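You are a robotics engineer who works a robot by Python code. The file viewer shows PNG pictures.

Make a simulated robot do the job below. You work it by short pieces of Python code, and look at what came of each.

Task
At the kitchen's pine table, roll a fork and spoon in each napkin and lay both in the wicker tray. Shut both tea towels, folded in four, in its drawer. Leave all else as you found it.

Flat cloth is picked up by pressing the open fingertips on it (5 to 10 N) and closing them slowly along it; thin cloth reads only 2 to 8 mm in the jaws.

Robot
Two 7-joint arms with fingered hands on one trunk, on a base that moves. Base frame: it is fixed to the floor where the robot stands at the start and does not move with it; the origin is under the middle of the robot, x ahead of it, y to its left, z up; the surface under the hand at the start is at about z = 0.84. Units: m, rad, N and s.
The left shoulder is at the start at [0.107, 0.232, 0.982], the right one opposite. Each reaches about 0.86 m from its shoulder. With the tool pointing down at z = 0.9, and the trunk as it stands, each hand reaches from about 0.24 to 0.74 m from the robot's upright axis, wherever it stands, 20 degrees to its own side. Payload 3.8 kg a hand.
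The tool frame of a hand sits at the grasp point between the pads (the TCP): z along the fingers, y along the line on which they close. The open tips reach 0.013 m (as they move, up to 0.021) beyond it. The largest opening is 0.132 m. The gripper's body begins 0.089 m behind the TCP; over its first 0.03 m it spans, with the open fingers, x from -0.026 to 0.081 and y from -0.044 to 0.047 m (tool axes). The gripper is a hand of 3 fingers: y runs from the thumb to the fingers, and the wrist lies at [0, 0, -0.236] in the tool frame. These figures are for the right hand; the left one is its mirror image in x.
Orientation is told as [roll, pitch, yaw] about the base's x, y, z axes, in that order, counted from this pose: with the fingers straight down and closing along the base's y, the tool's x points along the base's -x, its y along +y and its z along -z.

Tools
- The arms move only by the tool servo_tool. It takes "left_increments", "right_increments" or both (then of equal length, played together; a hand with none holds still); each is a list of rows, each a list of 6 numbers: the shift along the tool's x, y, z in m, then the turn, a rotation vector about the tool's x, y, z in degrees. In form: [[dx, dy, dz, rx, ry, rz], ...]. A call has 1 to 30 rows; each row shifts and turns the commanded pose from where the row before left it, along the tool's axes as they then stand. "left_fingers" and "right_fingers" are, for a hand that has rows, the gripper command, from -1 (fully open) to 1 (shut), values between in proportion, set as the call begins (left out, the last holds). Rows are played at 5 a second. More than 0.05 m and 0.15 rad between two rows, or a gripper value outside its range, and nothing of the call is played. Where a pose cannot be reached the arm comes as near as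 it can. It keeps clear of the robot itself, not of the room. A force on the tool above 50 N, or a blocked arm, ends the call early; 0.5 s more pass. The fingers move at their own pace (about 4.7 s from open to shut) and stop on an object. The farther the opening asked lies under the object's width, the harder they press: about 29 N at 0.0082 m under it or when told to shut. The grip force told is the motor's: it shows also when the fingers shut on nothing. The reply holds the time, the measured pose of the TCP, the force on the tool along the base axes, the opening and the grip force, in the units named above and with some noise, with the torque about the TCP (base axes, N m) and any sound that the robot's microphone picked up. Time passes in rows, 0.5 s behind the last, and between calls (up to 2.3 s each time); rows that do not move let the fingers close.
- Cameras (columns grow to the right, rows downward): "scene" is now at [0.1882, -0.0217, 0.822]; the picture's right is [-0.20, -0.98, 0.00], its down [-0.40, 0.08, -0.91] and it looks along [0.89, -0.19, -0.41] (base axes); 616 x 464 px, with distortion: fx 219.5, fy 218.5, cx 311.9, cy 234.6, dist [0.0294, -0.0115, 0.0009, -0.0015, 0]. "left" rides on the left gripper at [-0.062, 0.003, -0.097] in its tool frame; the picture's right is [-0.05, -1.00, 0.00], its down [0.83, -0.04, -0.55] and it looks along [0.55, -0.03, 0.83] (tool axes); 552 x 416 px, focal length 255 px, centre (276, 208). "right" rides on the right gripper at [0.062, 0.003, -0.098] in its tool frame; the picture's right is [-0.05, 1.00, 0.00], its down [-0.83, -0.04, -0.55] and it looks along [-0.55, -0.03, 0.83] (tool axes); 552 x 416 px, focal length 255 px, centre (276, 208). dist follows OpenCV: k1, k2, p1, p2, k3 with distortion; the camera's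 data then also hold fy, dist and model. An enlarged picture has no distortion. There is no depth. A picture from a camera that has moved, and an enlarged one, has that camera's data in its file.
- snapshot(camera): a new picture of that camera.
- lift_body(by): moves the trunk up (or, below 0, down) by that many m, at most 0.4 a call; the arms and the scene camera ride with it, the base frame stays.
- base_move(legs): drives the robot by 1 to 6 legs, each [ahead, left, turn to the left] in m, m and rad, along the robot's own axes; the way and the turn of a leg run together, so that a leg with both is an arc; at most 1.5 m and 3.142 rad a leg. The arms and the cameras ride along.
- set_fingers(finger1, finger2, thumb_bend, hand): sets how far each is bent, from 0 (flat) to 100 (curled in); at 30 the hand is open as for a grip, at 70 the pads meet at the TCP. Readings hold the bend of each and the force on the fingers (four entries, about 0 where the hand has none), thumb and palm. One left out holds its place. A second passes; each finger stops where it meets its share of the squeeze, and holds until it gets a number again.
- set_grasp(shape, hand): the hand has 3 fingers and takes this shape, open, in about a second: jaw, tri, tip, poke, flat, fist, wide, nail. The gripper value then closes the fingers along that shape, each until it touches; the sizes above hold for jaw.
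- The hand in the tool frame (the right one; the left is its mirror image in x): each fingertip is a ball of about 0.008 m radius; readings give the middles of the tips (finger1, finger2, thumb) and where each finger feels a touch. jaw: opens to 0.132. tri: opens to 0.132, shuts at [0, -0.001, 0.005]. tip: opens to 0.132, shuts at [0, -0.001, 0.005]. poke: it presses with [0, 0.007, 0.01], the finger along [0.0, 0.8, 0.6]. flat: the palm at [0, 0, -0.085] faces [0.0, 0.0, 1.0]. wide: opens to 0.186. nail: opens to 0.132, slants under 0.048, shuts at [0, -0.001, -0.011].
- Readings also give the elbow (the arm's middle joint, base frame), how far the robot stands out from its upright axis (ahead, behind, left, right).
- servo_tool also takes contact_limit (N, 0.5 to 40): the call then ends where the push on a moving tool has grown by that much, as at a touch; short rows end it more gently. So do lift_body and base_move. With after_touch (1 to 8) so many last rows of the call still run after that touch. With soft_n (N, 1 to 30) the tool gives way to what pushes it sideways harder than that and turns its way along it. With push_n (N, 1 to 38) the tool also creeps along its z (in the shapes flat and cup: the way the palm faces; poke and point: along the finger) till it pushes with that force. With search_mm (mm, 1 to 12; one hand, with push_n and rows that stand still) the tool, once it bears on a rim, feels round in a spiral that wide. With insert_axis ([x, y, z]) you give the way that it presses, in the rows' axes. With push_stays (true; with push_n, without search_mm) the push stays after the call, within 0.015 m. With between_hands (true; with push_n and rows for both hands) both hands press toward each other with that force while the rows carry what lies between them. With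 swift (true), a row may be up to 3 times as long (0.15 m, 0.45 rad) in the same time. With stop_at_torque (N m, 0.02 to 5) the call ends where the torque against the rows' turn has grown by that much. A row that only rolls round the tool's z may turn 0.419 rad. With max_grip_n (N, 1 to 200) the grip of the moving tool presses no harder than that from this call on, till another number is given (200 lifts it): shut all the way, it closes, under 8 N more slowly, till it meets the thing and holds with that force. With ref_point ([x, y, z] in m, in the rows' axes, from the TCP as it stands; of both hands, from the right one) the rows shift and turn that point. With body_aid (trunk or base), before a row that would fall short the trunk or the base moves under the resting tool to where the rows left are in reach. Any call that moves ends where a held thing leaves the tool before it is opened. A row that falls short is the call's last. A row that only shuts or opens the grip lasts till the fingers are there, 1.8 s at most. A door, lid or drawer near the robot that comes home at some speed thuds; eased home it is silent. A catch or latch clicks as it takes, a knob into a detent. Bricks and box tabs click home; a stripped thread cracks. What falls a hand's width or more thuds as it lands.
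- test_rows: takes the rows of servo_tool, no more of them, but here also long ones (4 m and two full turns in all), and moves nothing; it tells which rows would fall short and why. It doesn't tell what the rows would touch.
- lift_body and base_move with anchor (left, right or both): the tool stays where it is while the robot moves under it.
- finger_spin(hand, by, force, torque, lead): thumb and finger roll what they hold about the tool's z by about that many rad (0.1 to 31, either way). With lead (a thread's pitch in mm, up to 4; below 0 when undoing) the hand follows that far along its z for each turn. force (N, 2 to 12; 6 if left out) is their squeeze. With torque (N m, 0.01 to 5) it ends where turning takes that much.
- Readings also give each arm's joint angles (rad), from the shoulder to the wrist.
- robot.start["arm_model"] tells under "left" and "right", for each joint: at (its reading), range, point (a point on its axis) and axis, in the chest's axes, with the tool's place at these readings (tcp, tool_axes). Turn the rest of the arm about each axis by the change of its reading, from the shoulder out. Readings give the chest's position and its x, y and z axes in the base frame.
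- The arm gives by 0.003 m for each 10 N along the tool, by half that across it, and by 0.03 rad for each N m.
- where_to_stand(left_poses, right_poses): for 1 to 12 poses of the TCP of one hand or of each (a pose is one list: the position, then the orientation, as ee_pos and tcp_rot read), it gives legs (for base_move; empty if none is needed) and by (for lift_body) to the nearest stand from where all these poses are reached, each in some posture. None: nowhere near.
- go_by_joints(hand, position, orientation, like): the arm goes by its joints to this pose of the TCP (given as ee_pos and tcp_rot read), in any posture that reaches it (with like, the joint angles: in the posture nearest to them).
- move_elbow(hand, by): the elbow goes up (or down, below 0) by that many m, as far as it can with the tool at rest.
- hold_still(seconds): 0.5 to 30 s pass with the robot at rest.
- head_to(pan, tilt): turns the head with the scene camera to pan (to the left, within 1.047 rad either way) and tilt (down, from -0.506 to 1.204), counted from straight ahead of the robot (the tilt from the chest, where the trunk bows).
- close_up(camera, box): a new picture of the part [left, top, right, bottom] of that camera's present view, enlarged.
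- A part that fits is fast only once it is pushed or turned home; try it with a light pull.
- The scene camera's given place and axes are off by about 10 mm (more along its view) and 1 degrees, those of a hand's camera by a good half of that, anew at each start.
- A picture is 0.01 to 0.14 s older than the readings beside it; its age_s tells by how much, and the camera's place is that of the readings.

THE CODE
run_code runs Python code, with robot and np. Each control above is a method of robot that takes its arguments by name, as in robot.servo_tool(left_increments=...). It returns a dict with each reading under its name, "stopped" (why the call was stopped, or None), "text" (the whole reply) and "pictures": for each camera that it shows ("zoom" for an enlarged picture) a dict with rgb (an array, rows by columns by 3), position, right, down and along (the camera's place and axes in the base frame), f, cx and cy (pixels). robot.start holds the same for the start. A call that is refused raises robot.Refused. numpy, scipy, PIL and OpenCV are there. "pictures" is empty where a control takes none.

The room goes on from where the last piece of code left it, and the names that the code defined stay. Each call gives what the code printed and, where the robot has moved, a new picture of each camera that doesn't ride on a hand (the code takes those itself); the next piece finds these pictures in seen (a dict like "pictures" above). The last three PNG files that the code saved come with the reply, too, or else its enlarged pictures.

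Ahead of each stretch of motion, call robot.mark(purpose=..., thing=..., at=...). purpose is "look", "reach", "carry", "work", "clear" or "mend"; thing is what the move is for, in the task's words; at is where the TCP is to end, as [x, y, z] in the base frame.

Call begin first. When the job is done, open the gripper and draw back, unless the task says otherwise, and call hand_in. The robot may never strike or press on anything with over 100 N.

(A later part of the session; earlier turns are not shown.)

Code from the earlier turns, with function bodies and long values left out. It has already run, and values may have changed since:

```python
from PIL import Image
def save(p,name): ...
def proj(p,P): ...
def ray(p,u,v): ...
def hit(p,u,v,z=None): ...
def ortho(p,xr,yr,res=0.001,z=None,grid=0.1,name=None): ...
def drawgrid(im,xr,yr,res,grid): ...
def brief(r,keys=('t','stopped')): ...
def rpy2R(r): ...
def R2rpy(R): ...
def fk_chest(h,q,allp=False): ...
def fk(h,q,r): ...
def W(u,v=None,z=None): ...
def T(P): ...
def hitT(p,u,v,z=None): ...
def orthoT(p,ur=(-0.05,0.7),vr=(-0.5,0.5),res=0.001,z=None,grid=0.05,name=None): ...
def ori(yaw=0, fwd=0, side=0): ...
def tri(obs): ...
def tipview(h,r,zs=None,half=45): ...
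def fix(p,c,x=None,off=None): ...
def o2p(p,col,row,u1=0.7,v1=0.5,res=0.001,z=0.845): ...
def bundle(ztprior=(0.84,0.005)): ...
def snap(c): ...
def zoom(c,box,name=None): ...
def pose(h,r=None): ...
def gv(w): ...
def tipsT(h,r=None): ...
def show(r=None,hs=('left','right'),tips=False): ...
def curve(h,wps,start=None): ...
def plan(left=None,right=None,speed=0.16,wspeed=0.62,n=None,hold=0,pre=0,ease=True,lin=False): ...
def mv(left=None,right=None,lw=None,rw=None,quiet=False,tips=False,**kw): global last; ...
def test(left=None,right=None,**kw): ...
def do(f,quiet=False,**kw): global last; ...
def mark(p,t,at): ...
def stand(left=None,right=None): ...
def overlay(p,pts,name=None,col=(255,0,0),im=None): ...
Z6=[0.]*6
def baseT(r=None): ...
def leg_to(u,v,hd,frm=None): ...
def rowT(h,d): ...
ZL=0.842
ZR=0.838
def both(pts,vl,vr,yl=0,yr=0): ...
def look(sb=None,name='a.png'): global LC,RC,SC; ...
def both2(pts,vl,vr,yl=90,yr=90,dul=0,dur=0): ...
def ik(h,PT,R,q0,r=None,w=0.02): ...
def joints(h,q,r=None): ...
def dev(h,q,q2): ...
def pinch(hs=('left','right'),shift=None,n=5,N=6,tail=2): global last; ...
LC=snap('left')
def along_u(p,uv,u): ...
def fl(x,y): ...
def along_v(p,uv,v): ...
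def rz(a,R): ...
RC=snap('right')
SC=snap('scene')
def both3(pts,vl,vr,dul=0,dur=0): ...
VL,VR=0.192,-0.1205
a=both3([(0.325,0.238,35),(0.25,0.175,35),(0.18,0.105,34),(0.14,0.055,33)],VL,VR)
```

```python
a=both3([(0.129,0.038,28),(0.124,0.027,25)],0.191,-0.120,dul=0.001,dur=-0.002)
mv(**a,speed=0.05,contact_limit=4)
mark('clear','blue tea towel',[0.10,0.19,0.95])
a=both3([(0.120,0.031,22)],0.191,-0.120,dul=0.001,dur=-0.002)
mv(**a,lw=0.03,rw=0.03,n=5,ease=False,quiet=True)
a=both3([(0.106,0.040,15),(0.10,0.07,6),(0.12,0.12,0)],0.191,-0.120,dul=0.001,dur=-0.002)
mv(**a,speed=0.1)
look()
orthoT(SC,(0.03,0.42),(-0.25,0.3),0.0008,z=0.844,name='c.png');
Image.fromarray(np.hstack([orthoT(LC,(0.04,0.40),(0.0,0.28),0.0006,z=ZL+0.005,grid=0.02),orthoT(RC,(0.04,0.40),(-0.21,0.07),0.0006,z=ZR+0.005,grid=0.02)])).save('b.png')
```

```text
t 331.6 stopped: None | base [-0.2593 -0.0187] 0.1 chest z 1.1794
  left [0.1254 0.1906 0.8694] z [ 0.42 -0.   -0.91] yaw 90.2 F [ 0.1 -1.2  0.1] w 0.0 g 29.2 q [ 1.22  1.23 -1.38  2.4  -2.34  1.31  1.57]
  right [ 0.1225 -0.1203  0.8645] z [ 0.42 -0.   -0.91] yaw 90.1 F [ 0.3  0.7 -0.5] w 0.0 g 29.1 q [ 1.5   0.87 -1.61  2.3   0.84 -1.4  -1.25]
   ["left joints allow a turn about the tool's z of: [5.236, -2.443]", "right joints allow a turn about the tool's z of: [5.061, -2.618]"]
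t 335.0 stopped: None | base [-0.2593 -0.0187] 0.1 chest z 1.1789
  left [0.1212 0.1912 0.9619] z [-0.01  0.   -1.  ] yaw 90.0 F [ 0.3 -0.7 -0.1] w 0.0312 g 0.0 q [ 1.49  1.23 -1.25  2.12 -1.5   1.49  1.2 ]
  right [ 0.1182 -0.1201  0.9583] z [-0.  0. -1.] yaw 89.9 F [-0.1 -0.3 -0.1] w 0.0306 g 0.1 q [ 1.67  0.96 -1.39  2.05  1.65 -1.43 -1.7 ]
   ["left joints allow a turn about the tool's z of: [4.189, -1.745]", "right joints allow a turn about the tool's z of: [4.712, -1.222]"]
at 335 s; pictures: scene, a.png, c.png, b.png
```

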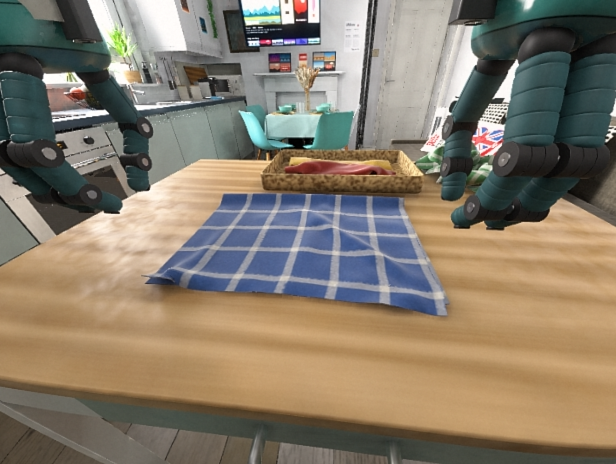

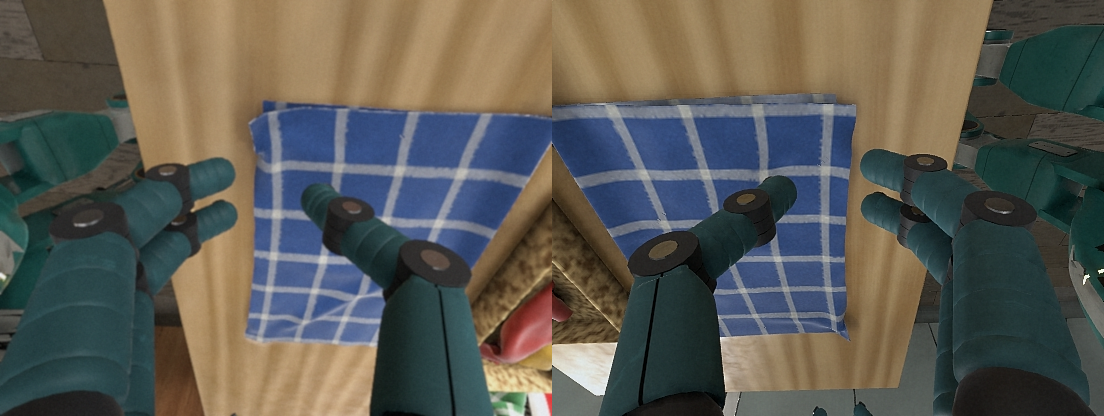

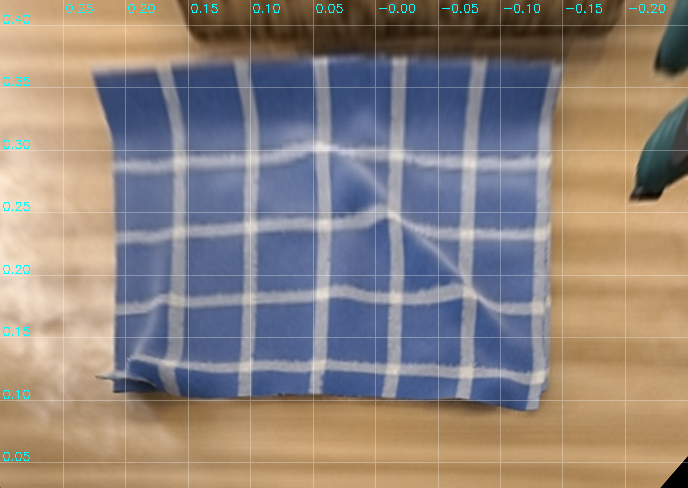

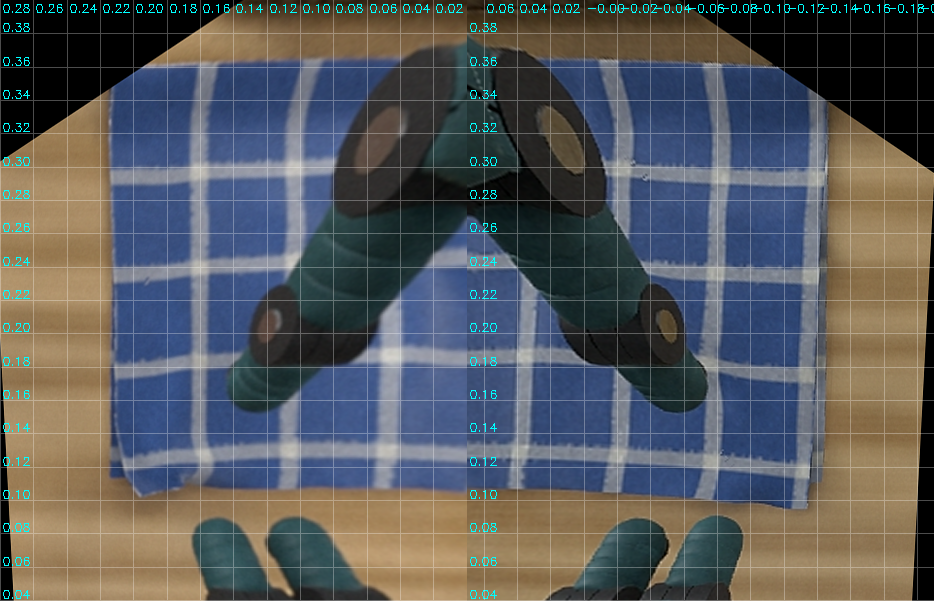

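```python
VM=0.036
mark('reach','middle line of the blue tea towel',[0.325,VM,0.86])
a=dict(left=[([0.25,0.13,0.935],ori(45)),([0.325,VM,0.885],ori(0))],right=[([0.122,-0.04,0.93],ori(45)),([0.131,VM,0.881],ori(0))])
test(**a)
mv(**a,lw=0.046,rw=0.046,tips=True)
look()
Image.fromarray(np.hstack([orthoT(LC,(0.06,0.40),(-0.16,0.24),0.0007,z=ZL+0.005,grid=0.05),orthoT(RC,(0.06,0.40),(-0.16,0.24),0.0007,z=ZR+0.005,grid=0.05)])).save('b.png')
```

```text
15 every row is in reach
left fingertips at the last pose, as now bent (base frame): [[0.614, -0.007, 0.881], [0.59, 0.0, 0.881], [0.59, -0.049, 0.882]]
right fingertips at the last pose, as now bent (base frame): [[0.403, 0.05, 0.875], [0.426, 0.044, 0.875], [0.402, 0.001, 0.876]]
t 338.5 stopped: None | base [-0.2593 -0.0187] 0.1 chest z 1.179
  left [0.3249 0.0358 0.8864] z [ 0. -0. -1.] yaw -0.3 F [ 0.  -0.1  0.1] w 0.0464 g 0.1 q [ 1.59  0.39 -1.33  0.84 -1.6   1.45 -0.82]
    tips [[0.3369, 0.066, 0.8816], [0.3136, 0.0671, 0.8817], [0.325, 0.0034, 0.8823]] [0.0, 0.0, 0.0, 0.0, 0.0, 0.1]
  right [0.131  0.0359 0.8799] z [ 0. -0. -1.] yaw 0.1 F [ 0.1 -0.2 -0.2] w 0.0458 g 0.0 q [ 1.67  0.43 -1.49  1.63  1.54 -1.36 -0.03]
    tips [[0.1189, 0.0669, 0.8742], [0.1423, 0.0658, 0.875], [0.1309, 0.0036, 0.8761]] [0.0, 0.1, 0.0, 0.1, 0.1, 0.0]
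   ["left joints allow a turn about the tool's z of: [2.094, -3.84]", "right joints allow a turn about the tool's z of: [2.967, -2.967]"]
at 338 s; pictures: scene, a.png, b.png
```

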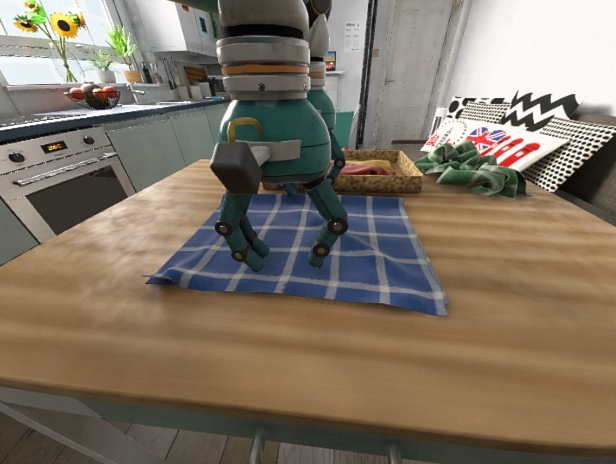

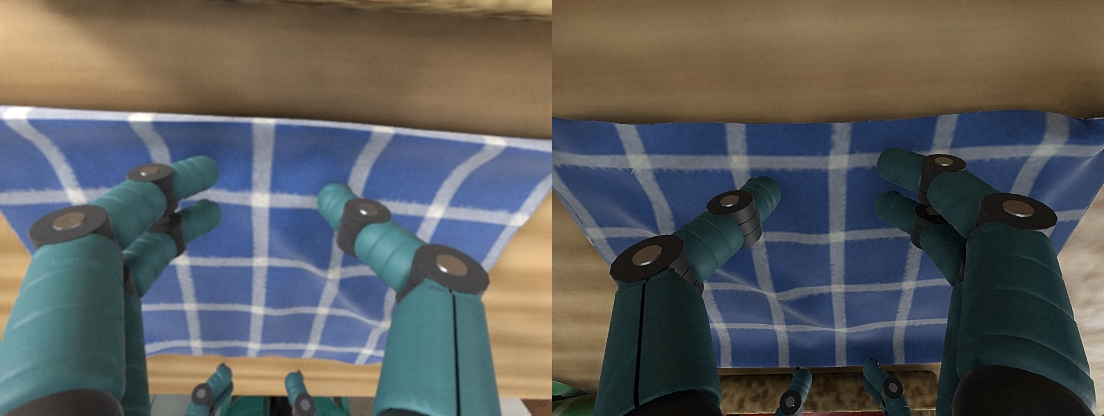

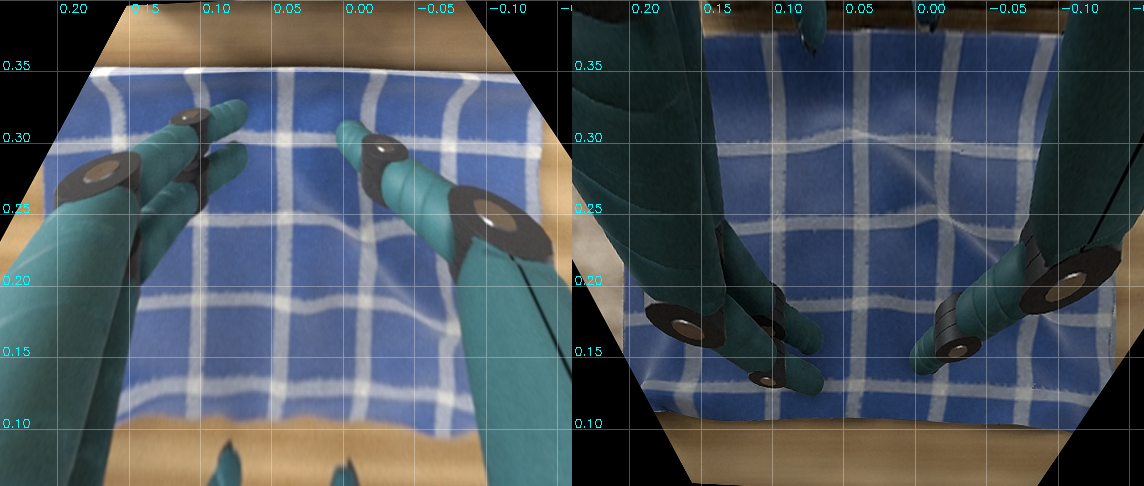

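```python
mark('work','fold the blue tea towel again: pinch its middle line',[0.33,0.037,0.858])
mv(left=[[0.33,0.037,0.861]],right=[[0.132,0.037,0.857]],speed=0.06,quiet=True)
pinch(n=8,N=8,tail=2)
look([200,190,400,340])
```

```text
t 340.8 stopped: None | base [-0.2593 -0.0187] 0.1 chest z 1.1802
  left [0.3306 0.0372 0.8578] z [ 0.01  0.   -1.  ] yaw -0.1 F [ 0.4 -0.1  8.6] w 0.0465 g 0.2 q [ 1.56  0.32 -1.34  0.72 -1.62  1.4  -0.88]
    tips [[0.3424, 0.0674, 0.8532], [0.3191, 0.0685, 0.8532], [0.3307, 0.0048, 0.8535]] [0.1, 0.1, 0.0, 0.0, 0.0, 0.1]
  right [0.1316 0.0374 0.8537] z [ 0. -0. -1.] yaw 0.2 F [ 0.4 -0.3 11.1] w 0.0467 g 0.1 q [ 1.63  0.4  -1.53  1.59  1.5  -1.31 -0.04]
    tips [[0.1195, 0.0684, 0.8481], [0.1429, 0.0674, 0.8489], [0.1317, 0.0051, 0.8498]] [0.1, 0.0, 0.1, 0.0, 0.0, 0.0]
   ["left joints allow a turn about the tool's z of: [2.094, -3.84]", "right joints allow a turn about the tool's z of: [2.967, -2.967]"]
t 345.8 stopped: None | base [-0.2593 -0.0187] 0.1 chest z 1.1794
  left [0.3303 0.0363 0.8574] z [ 0. -0. -1.] yaw -0.2 F [-0.  -1.1  7.3] w 0.0 g 28.9 q [ 1.56  0.33 -1.34  0.73 -1.62  1.4  -0.87]
    tips [[0.342, 0.046, 0.8526], [0.3179, 0.0461, 0.8527], [0.3313, 0.032, 0.853]] [0.1, 0.0, 0.0, 0.0, 0.1, 0.0]
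  right [0.1323 0.038  0.8539] z [ 0.01 -0.   -1.  ] yaw 0.4 F [1.6 0.5 7.8] w 0.0004 g 28.9 q [ 1.63  0.4  -1.53  1.59  1.5  -1.31 -0.04]
    tips [[0.12, 0.0421, 0.8492], [0.1448, 0.0418, 0.8489], [0.1328, 0.0253, 0.8495]] [0.0, 0.0, 0.0, 0.1, 0.0, 0.0]
   ["left joints allow a turn about the tool's z of: [2.094, -3.84]", "right joints allow a turn about the tool's z of: [2.967, -2.967]"]
at 346 s; pictures: scene, a.png, c.png
```

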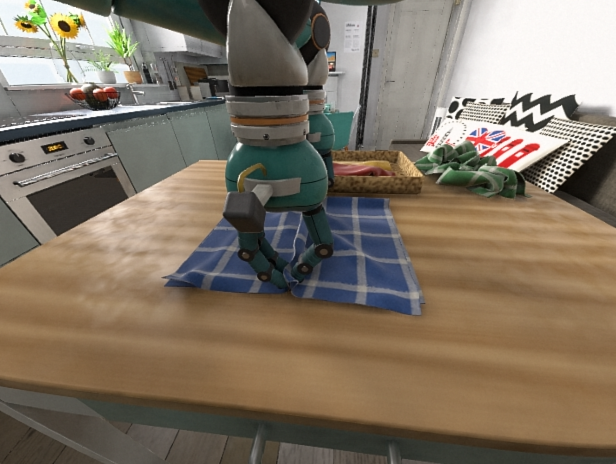

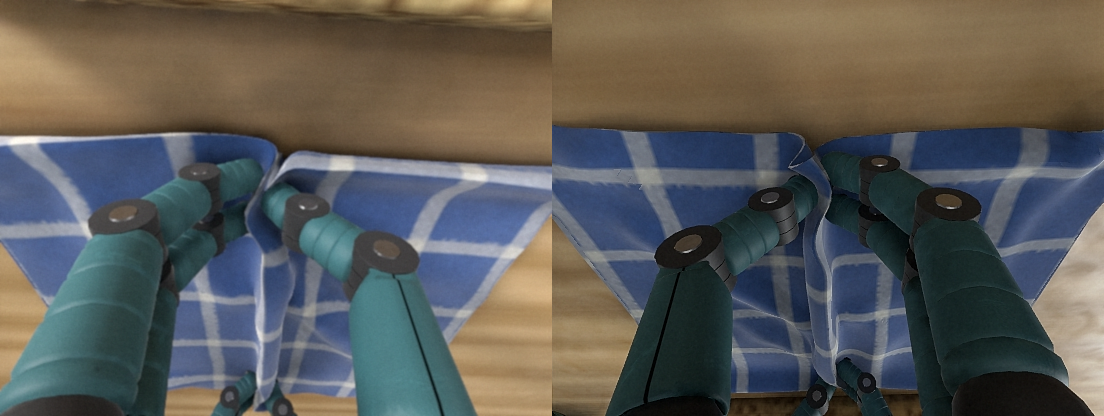

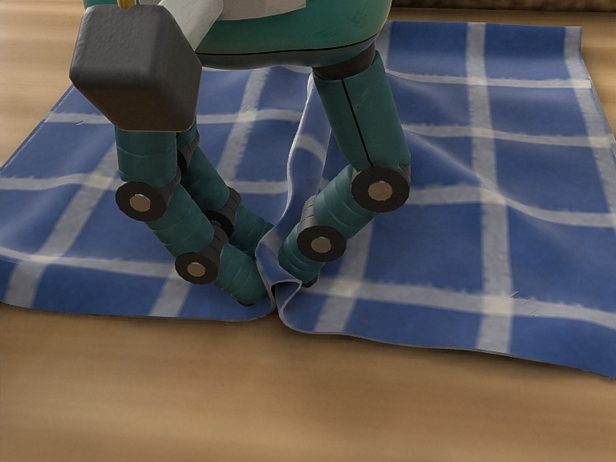

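```python
mark('work','fold the blue tea towel again: lift its middle line',[0.33,0.037,1.04])
mv(left=[[0.329,0.0365,ZL+0.10],[0.329,0.0365,ZL+0.20]],right=[[0.133,0.0375,ZR+0.10],[0.133,0.0375,ZR+0.20]],speed=0.1,tips=True)
look([170,90,420,330])
```

```text
t 348.6 stopped: None | base [-0.2593 -0.0187] 0.1 chest z 1.1795
  left [0.3295 0.0364 1.0378] z [ 0. -0. -1.] yaw -0.2 F [ 0.1 -0.2 -0.5] w 0.0 g 29.4 q [ 1.82  0.44 -1.25  0.79 -1.5   1.68 -0.85]
    tips [[0.3413, 0.0461, 1.033], [0.3172, 0.0462, 1.0331], [0.3305, 0.0321, 1.0334]] [0.1, 0.1, 0.1, 0.0, 0.0, 0.0]
  right [0.133  0.0369 1.0352] z [ 0. -0. -1.] yaw 0.1 F [ 0.2 -0.3 -0.3] w 0.0004 g 29.1 q [ 1.88  0.52 -1.3   1.62  1.78 -1.57 -0.06]
    tips [[0.1207, 0.041, 1.0306], [0.1455, 0.0406, 1.0301], [0.1334, 0.0242, 1.0309]] [0.0, 0.0, 0.0, 0.1, 0.0, 0.0]
   ["left joints allow a turn about the tool's z of: [2.094, -3.84]", "right joints allow a turn about the tool's z of: [3.142, -2.967]"]
at 350 s; pictures: scene, a.png, c.png
```

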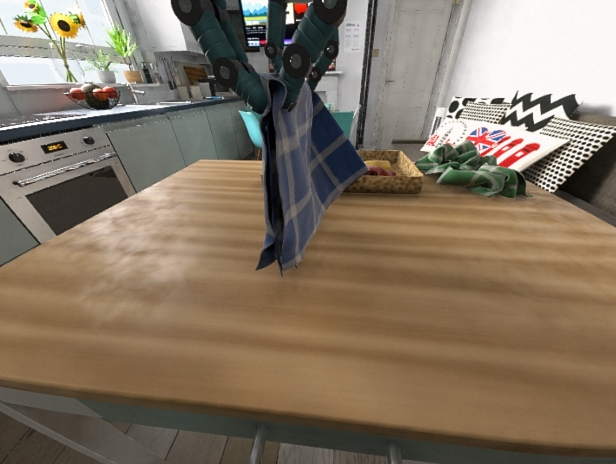

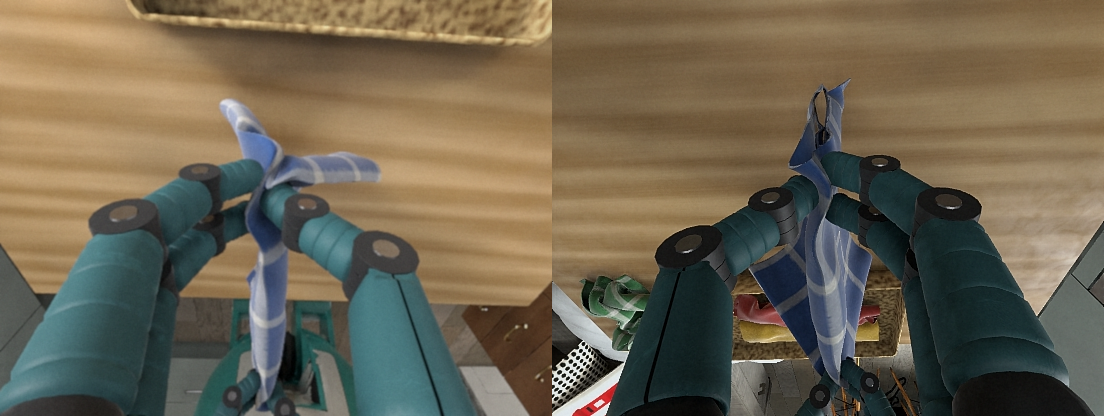

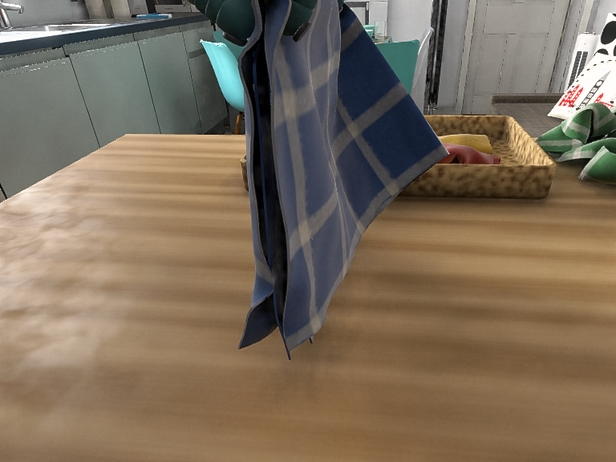

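```python
def pair(wps,half):
    # wps: (u,v,h,ang,fwd); ang 0: left hand far, 90: left hand on the left
    L=[];R=[]
    for u,v,h,ang,f in wps:
        d=np.array([np.cos(np.radians(ang)),np.sin(np.radians(ang))])*half
        L.append(([u+d[0],v+d[1],ZL+h],ori(ang,f)));R.append(([u-d[0],v-d[1],ZR+h],ori(ang,f)))
    return dict(left=L,right=R)
HALF=0.098
mark('carry','folded blue tea towel to the table edge',[0.055,0.253,0.868])
w=[(0.231+0.059*s,0.037+0.118*s,0.198,90*s,0) for s in np.linspace(1/6,1,6)]
a=pair(w,HALF);test(**a);mv(**a)
look()
```

```text
15 every row is in reach
left fingertips at the last pose, as now bent (base frame): [[0.611, 0.208, 1.035], [0.605, 0.185, 1.035], [0.621, 0.193, 1.036]]
right fingertips at the last pose, as now bent (base frame): [[0.561, -0.007, 1.03], [0.567, 0.016, 1.03], [0.579, 0.0, 1.031]]
t 353.3 stopped: None | base [-0.2593 -0.0187] 0.1 chest z 1.1792
  left [0.2893 0.2531 1.0391] z [ 0. -0. -1.] yaw 90.0 F [ 0.3 -0.3 -0.7] w 0.0 g 29.1 q [ 1.65  1.05 -1.24  1.31 -1.44  1.66  0.62]
  right [0.2904 0.0562 1.0355] z [ 0. -0. -1.] yaw 89.8 F [-0.4 -0.1 -0.4] w 0.0008 g 29.4 q [ 1.9   0.17 -1.25  0.63  1.64 -1.67 -2.28]
   ["left joints allow a turn about the tool's z of: [3.491, -2.443]", "right joints allow a turn about the tool's z of: [5.236, -0.698]"]
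at 354 s; pictures: scene, a.png
```

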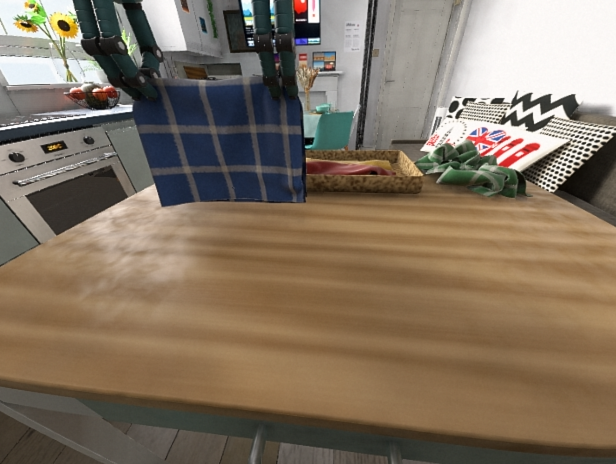

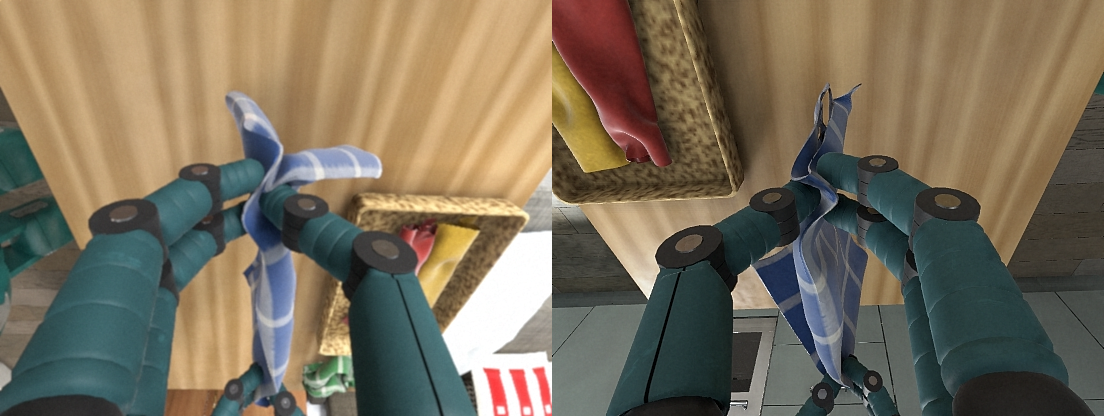

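```python
print(along_u(SC,(163,205),0.25),along_u(SC,(303,203),0.27))
a=pair([(0.27,0.155,0.168,90,8),(0.225,0.155,0.150,90,15),(0.185,0.155,0.135,90,18)],HALF)
mv(**a,speed=0.1)
look([100,90,360,290])
```

```text
[0.25   0.2739 0.8719] [0.27   0.0402 0.8748]
t 356.3 stopped: None | base [-0.2593 -0.0187] 0.1 chest z 1.1793
  left [0.1847 0.2527 0.9775] z [ 0.3  -0.   -0.95] yaw 90.1 F [ 0.6 -0.2 -0.4] w 0.0 g 28.9 q [ 1.42  1.43 -1.22  2.15 -1.75  1.3   1.09]
  right [0.1849 0.0571 0.973 ] z [ 0.31 -0.   -0.95] yaw 90.3 F [-0.  -0.2 -0.5] w 0.0008 g 29.4 q [ 1.82  0.44 -1.41  1.67  1.37 -1.45 -1.5 ]
   ["left joints allow a turn about the tool's z of: [4.014, -1.92]", "right joints allow a turn about the tool's z of: [4.712, -1.396]"]
at 356 s; pictures: scene, a.png, c.png
```

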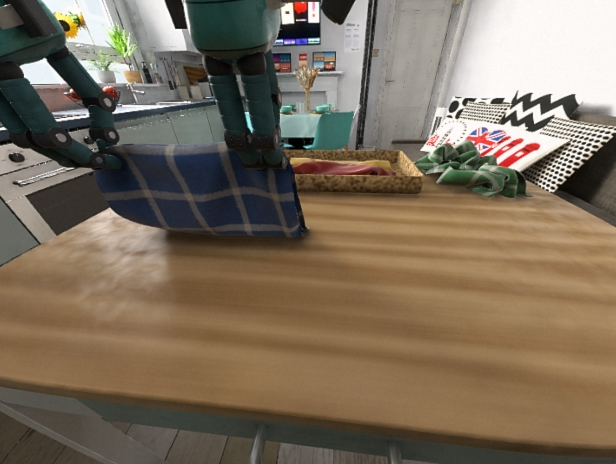

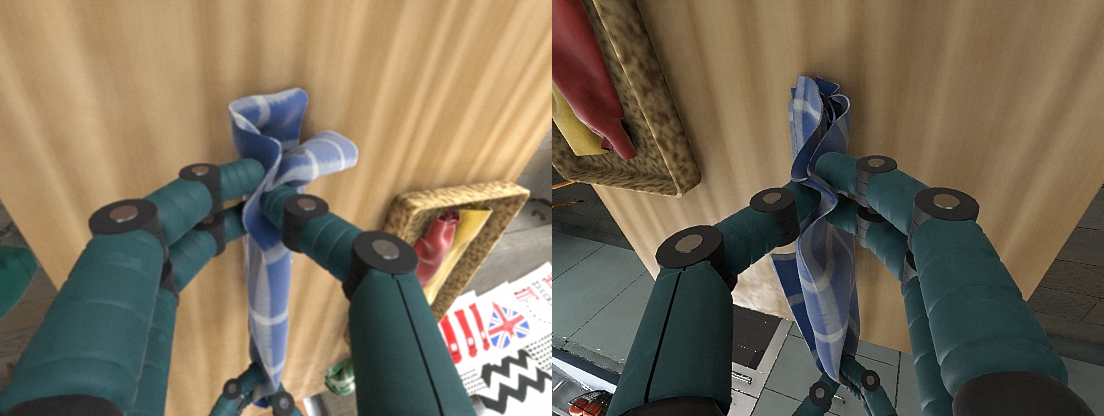

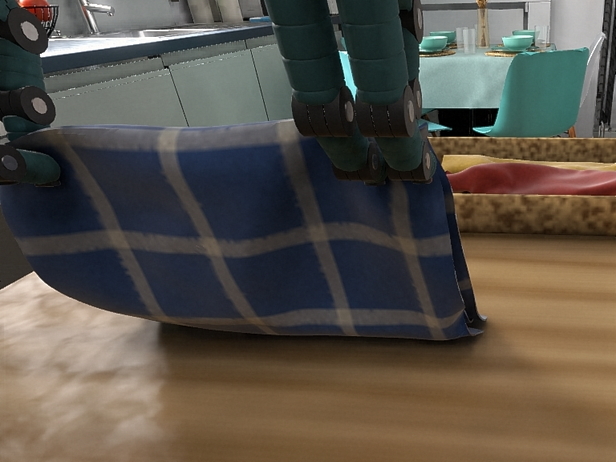

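```python
a=pair([(0.13,0.155,0.094,90,18),(0.08,0.155,0.05,90,13),(0.056,0.155,0.027,90,9)],HALF)
test(**a,speed=0.1)
mv(**a,speed=0.1)
look([20,150,340,390])
```

```text
11 every row is in reach
left fingertips at the last pose, as now bent (base frame): [[0.387, 0.268, 0.862], [0.381, 0.245, 0.862], [0.397, 0.253, 0.865]]
right fingertips at the last pose, as now bent (base frame): [[0.336, 0.054, 0.861], [0.341, 0.077, 0.86], [0.352, 0.062, 0.864]]
t 359.0 stopped: None | base [-0.2593 -0.0187] 0.1 chest z 1.1792
  left [0.0567 0.2534 0.8685] z [ 0.17  0.01 -0.99] yaw 90.0 F [ 0.6 -0.   0.1] w 0.0 g 28.8 q [ 1.18  1.48 -1.35  2.45 -2.    1.22  1.33]
  right [0.0548 0.0577 0.8654] z [ 0.15  0.   -0.99] yaw 89.7 F [ 0.1 -0.1  0.6] w 0.0008 g 28.4 q [ 1.64  0.33 -1.52  1.91  1.28 -1.42 -1.19]
   ["left joints allow a turn about the tool's z of: [4.363, -1.745]", "right joints allow a turn about the tool's z of: [4.538, -1.745]"]
at 359 s; pictures: scene, a.png, c.png
```

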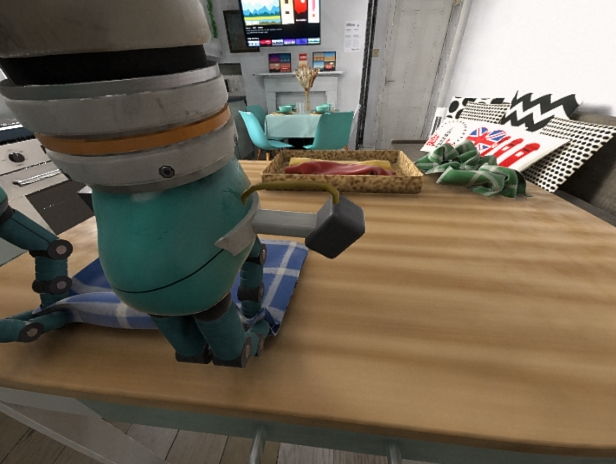

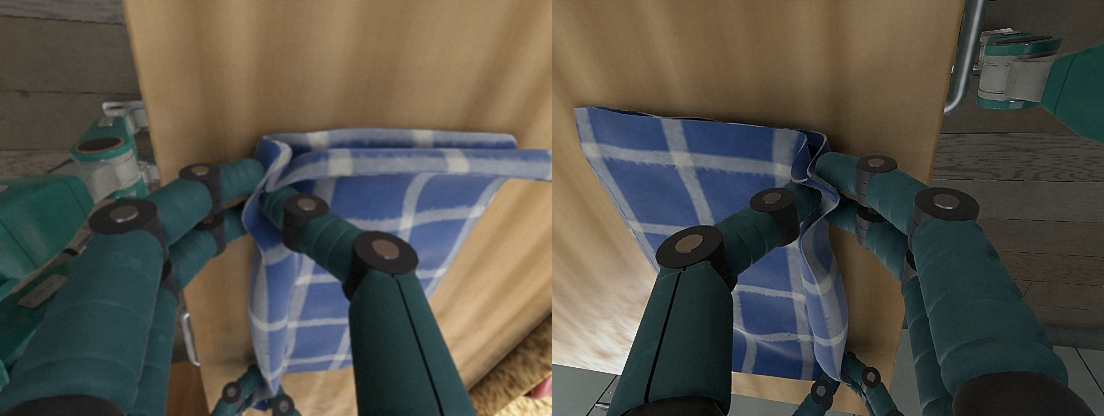

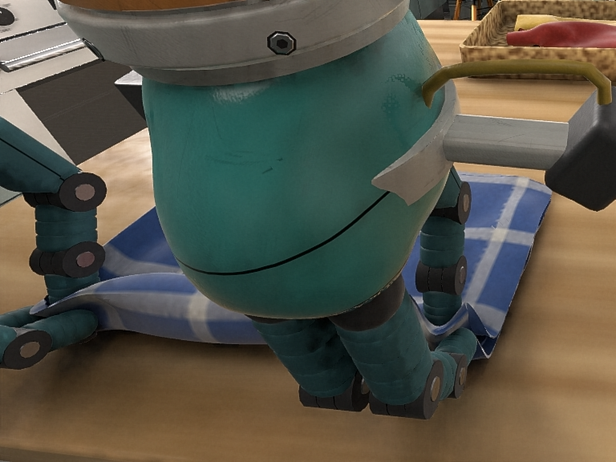

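```python
mark('clear','folded blue tea towel',[0.09,0.25,0.96])
a=pair([(0.040,0.155,0.027,90,2)],HALF)
mv(**a,lw=0.034,rw=0.034,n=7,ease=False,quiet=True)
a=pair([(0.042,0.155,0.06,90,0),(0.10,0.155,0.13,90,0)],HALF)
mv(**a,speed=0.12)
look()
Image.fromarray(np.hstack([orthoT(LC,(-0.02,0.30),(-0.02,0.34),0.0007,z=ZL+0.01,grid=0.05),orthoT(RC,(-0.02,0.30),(-0.02,0.34),0.0007,z=ZR+0.01,grid=0.05)])).save('b.png')
zoom('scene',[20,200,340,400],'c.png');
```

```text
t 362.8 stopped: None | base [-0.2593 -0.0187] 0.1 chest z 1.1797
  left [0.0994 0.2526 0.9723] z [-0.01  0.   -1.  ] yaw 90.0 F [ 0.6 -0.  -0.5] w 0.0348 g 0.1 q [ 1.45  1.45 -1.24  2.2  -1.46  1.45  1.06]
  right [0.0998 0.0571 0.9681] z [-0. -0. -1.] yaw 90.0 F [-0.2 -0.1 -0.1] w 0.035 g 0.0 q [ 1.75  0.42 -1.31  1.7   1.63 -1.53 -1.5 ]
   ["left joints allow a turn about the tool's z of: [4.014, -1.92]", "right joints allow a turn about the tool's z of: [4.538, -1.396]"]
at 363 s; pictures: scene, a.png, b.png, c.png
```

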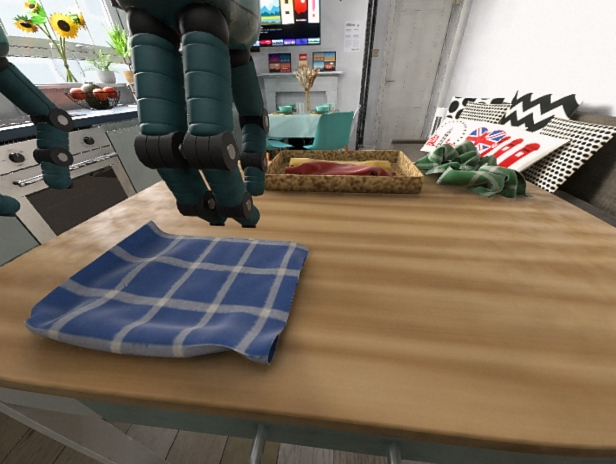

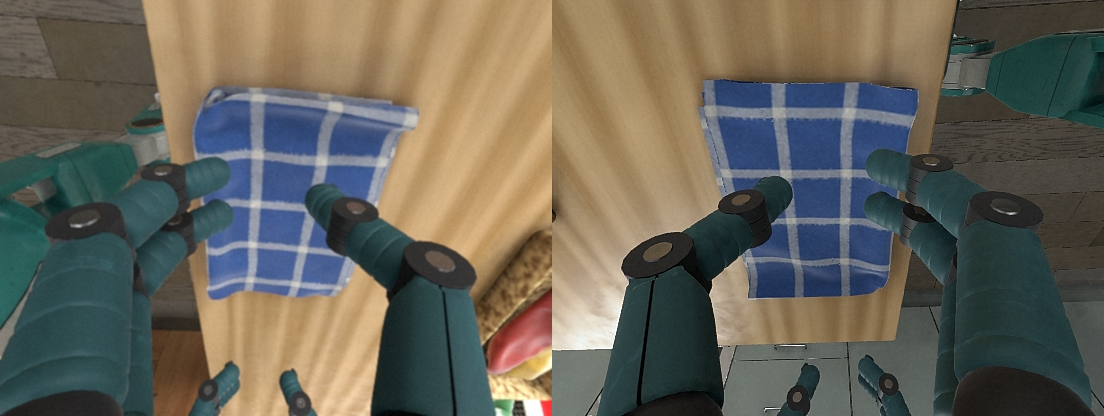

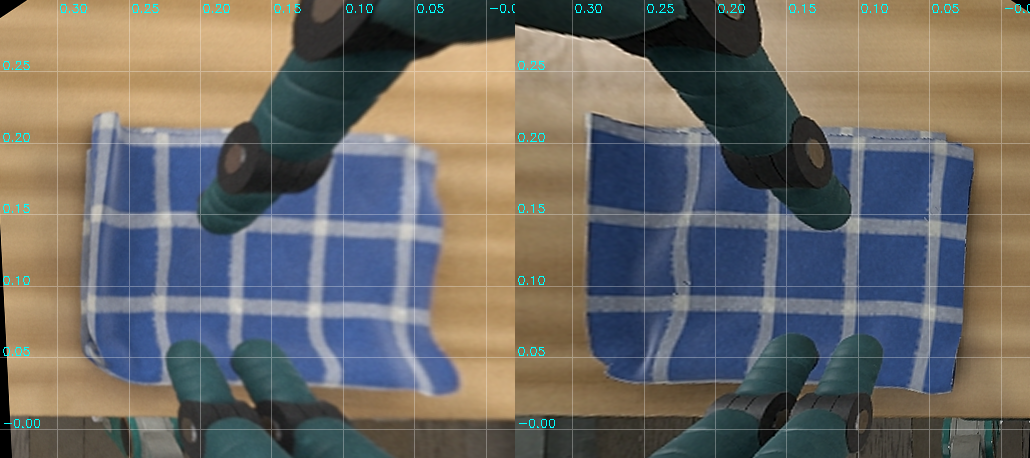

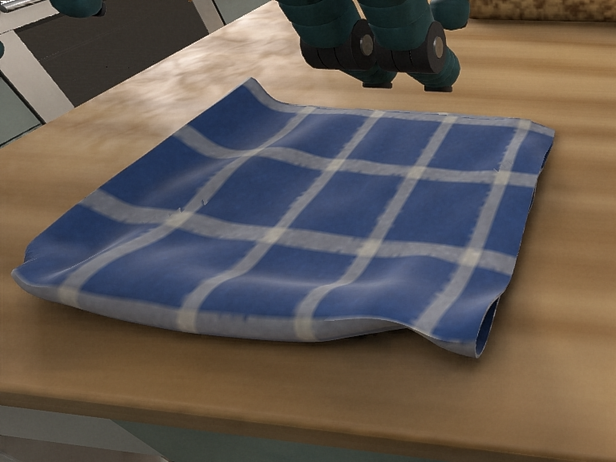

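```python
ZG0=zoom('scene',[405,130,535,215])
mark('reach','green tea towel',[0.1,-0.12,0.968])
do('base_move',legs=[leg_to(-0.26,-0.195,0)],quiet=True)
mark('reach','corner of the green tea towel',[0.37,-0.33,0.99])
a=dict(right=[([0.24,-0.27,1.0],ori(70,8)),([0.36,-0.34,1.0],ori(45,12))])
test(**a);mv(**a,rw=0.034)
look()
SC=snap('scene');uv=proj(SC,W(0.48,-0.33,0.86));print(uv)
ZG1=zoom('scene',[uv[0]-70,uv[1]-50,uv[0]+70,uv[1]+50],'c.png')
orthoT(RC,(0.33,0.68),(-0.5,-0.15),0.0005,z=0.86,grid=0.05,name='b.png');
```

```text
13 every row is in reach
right fingertips at the last pose, as now bent (base frame): [[0.511, -0.382, 0.989], [0.532, -0.371, 0.993], [0.546, -0.421, 1.0]]
t 368.2 stopped: None | base [-0.262  -0.1925] 0.1 chest z 1.1798
  right [ 0.3601 -0.3415  0.9996] z [ 0.21 -0.   -0.98] yaw 44.4 F [-0.2 -0.3 -0.3] w 0.035 g 0.1 q [ 1.67  0.76 -1.3   1.17  1.51 -1.44 -1.58]
   ["right joints allow a turn about the tool's z of: [4.538, -1.396]"]
[394.9543 171.73  ]
at 368 s; pictures: scene, a.png, c.png, b.png
```

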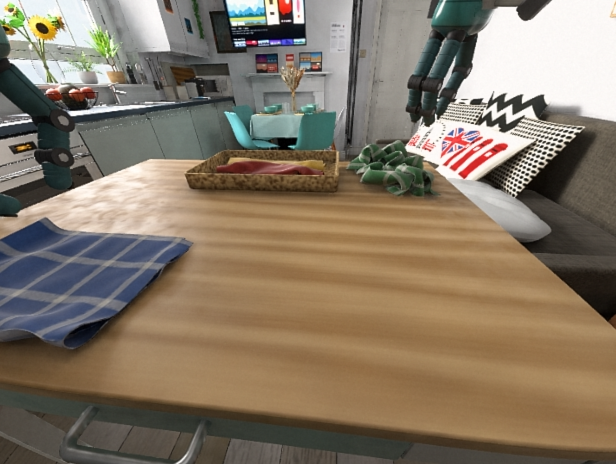

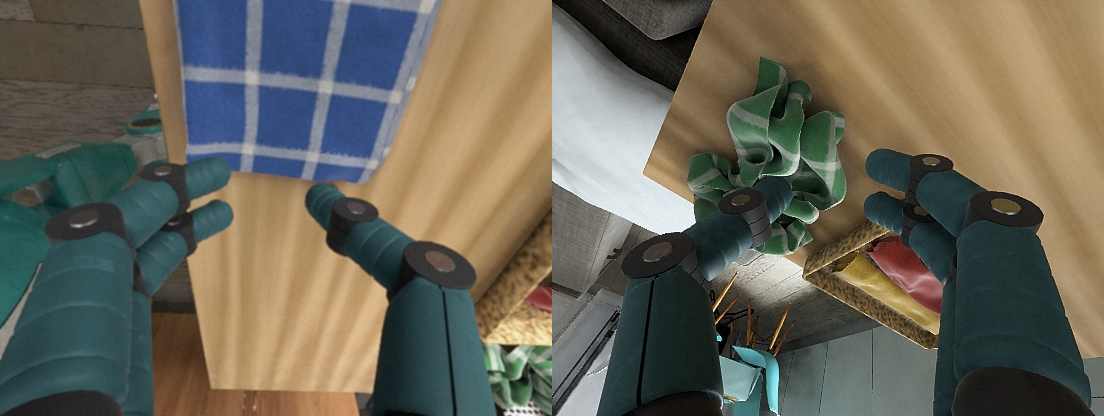

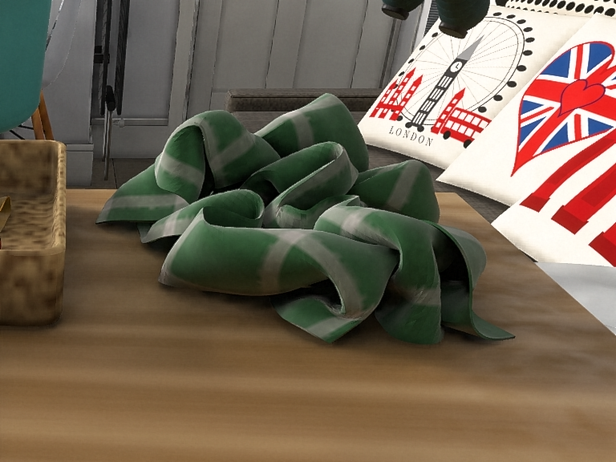

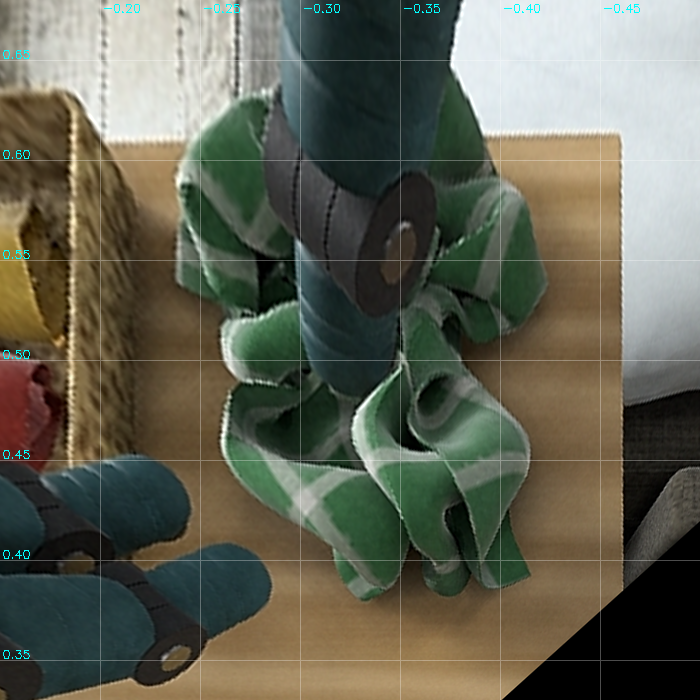

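```python
ZG2=zoom('right',[165,40,305,145],'a.png')
ZG3=zoom('scene',[395,160,455,205],'b.png')
```

```text
at 368 s; pictures: a.png, b.png
```

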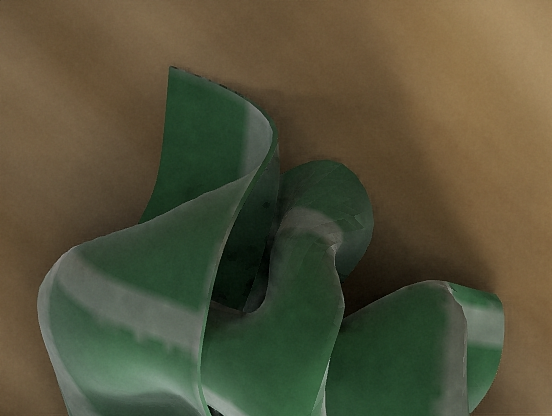

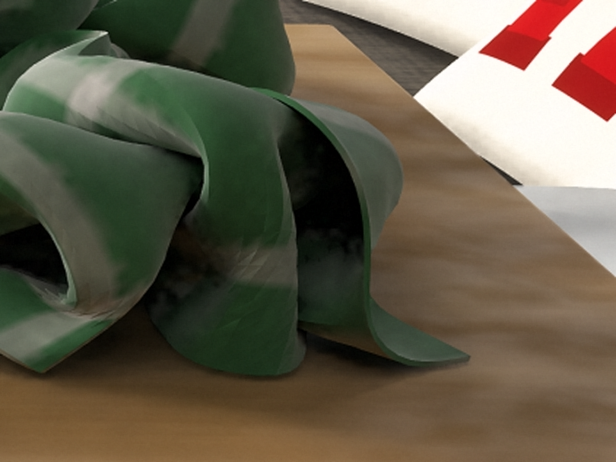

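```python
print('corner',tri([(ZG2,170,67),(ZG3,469,357)]),hitT(ZG2,170,67,0.841))
print('bend',tri([(ZG2,258,103),(ZG3,392,358)]))
print('wall mid',tri([(ZG2,268,150),(ZG3,365,280)]))
print('wall top',tri([(ZG2,228,230),(ZG3,355,185)]))
print('edge2',hitT(ZG2,143,222,0.841))
print('neigh',hitT(ZG2,330,162,0.842),hitT(ZG2,285,178,0.845),hitT(ZG2,372,215,0.845))
```

```text
corner (array([ 0.4035, -0.4161,  0.8373]), [array([ 4.4, 10.1]), array([11. ,  3.1])]) [ 0.4008 -0.4175  0.841 ]
bend (array([ 0.3939, -0.3964,  0.8407]), [array([3.8, 9.7]), array([10.6,  3.5])])
wall mid (array([ 0.3943, -0.3875,  0.857 ]), [array([ 5.6, 14.4]), array([15.4,  5.4])])
wall top (array([ 0.4075, -0.3849,  0.8719]), [array([ 4.4, 10.8]), array([11.4,  4.4])])
edge2 [ 0.436  -0.4046  0.841 ]
neigh [ 0.3907 -0.3782  0.842 ] [ 0.3999 -0.384   0.845 ] [ 0.3919 -0.3636  0.845 ]
at 368 s; pictures: none, as the robot has not moved
```

```python
Rg=ori(-15,12,4);G=np.array([0.4035,-0.4045,0.853])
mark('reach','corner of the green tea towel',G)
a=dict(right=[(G+[-0.012,-0.014,0.06],ori(-8,12,4)),(G+[-0.004,-0.018,0.03],Rg)])
test(right=a['right']+[G])
mv(**a,rw=0.021,tips=True)
RC=snap('right');overlay(RC,[[0.401,-0.4175,0.841],[0.394,-0.396,0.842]],'a.png')
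ZG4=zoom('right',[190,90,380,232],'b.png');zoom('scene',[380,130,480,205],'c.png')
print(tri([(ZG2,170,67)]+[(ZG3,469,357)]))
```

```text
12 every row is in reach
right fingertips at the last pose, as now bent (base frame): [[0.562, -0.441, 0.849], [0.582, -0.454, 0.853], [0.547, -0.492, 0.846]]
t 370.8 stopped: None | base [-0.262  -0.1925] 0.1 chest z 1.1798
  right [ 0.3991 -0.4225  0.8834] z [ 0.21  0.07 -0.98] yaw -14.8 F [-0.  -0.3  0. ] w 0.0209 g 0.1 q [ 1.45  0.73 -1.26  0.89  1.5  -1.22 -0.84]
    tips [[0.3932, -0.4018, 0.8781], [0.4162, -0.4078, 0.8829], [0.3949, -0.4414, 0.8766]] [0.1, 0.1, 0.0, 0.0, 0.1, 0.1]
   ["right joints allow a turn about the tool's z of: [3.84, -2.094]"]
(array([ 0.4035, -0.4161,  0.8373]), [array([ 4.4, 10.1]), array([11. ,  3.1])])
at 371 s; pictures: scene, a.png, b.png, c.png
```

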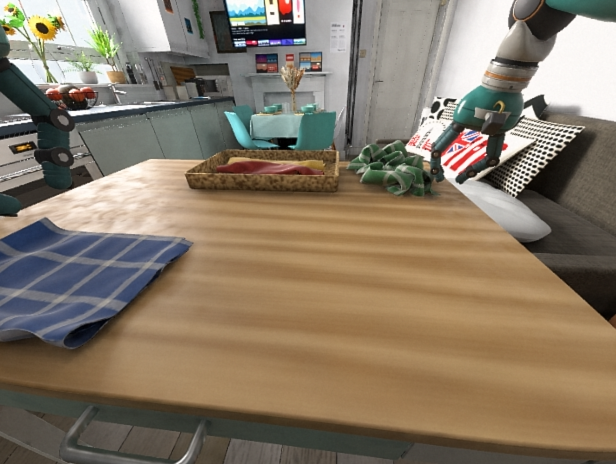

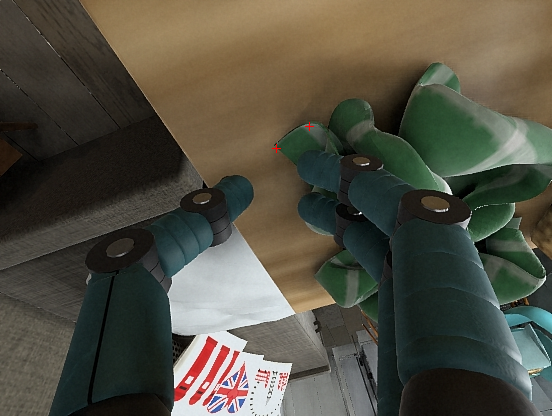

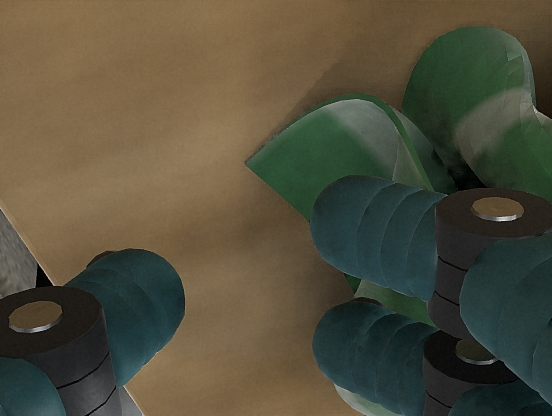

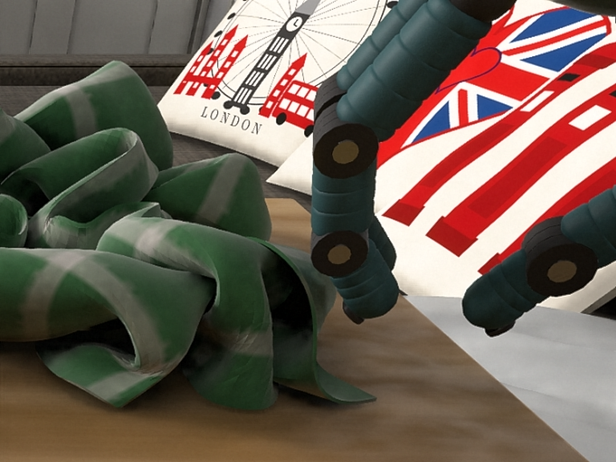

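```python
mark('work','pinch the corner of the green tea towel',[0.406,-0.405,0.854])
mv(right=[[0.403,-0.417,0.864],[0.406,-0.405,0.856]],speed=0.05,quiet=True)
last=robot.servo_tool(right_increments=[Z6]*4,push_n=4.5);show(hs=['right'],tips=True)
zoom('right',[190,110,380,252],'a.png')
last=robot.servo_tool(right_increments=[Z6]*6,right_fingers=1,push_n=4.5,max_grip_n=200);show(hs=['right'],tips=True)
zoom('right',[190,110,380,252],'b.png');zoom('scene',[385,145,465,205],'c.png');
```

```text
t 373.4 stopped: None | base [-0.262  -0.1925] 0.1 chest z 1.1798
  right [ 0.406  -0.4047  0.8561] z [ 0.21  0.07 -0.98] yaw -14.7 F [-1.  -1.2  3.8] w 0.0215 g 0.1 q [ 1.44  0.63 -1.26  0.77  1.48 -1.18 -0.87]
    tips [[0.4001, -0.3841, 0.8508], [0.4224, -0.3899, 0.8562], [0.4013, -0.4234, 0.8498]] [0.0, 0.0, 0.0, 0.1, 3.5, 0.1]
   ["right joints allow a turn about the tool's z of: [3.84, -2.094]"]
t 375.9 stopped: None | base [-0.262  -0.1925] 0.1 chest z 1.1798
  right [ 0.4066 -0.4038  0.8535] z [ 0.21  0.07 -0.98] yaw -14.7 F [-0.7 -0.1  2.8] w 0.0 g 19.9 q [ 1.44  0.62 -1.26  0.75  1.48 -1.18 -0.88]
    tips [[0.3954, -0.4027, 0.8485], [0.4173, -0.4088, 0.8518], [0.4073, -0.4017, 0.8516]] [0.1, 0.1, 0.1, 0.0, 0.1, 0.0]
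   ["right joints allow a turn about the tool's z of: [3.84, -2.094]"]
at 376 s; pictures: scene, a.png, b.png, c.png
```

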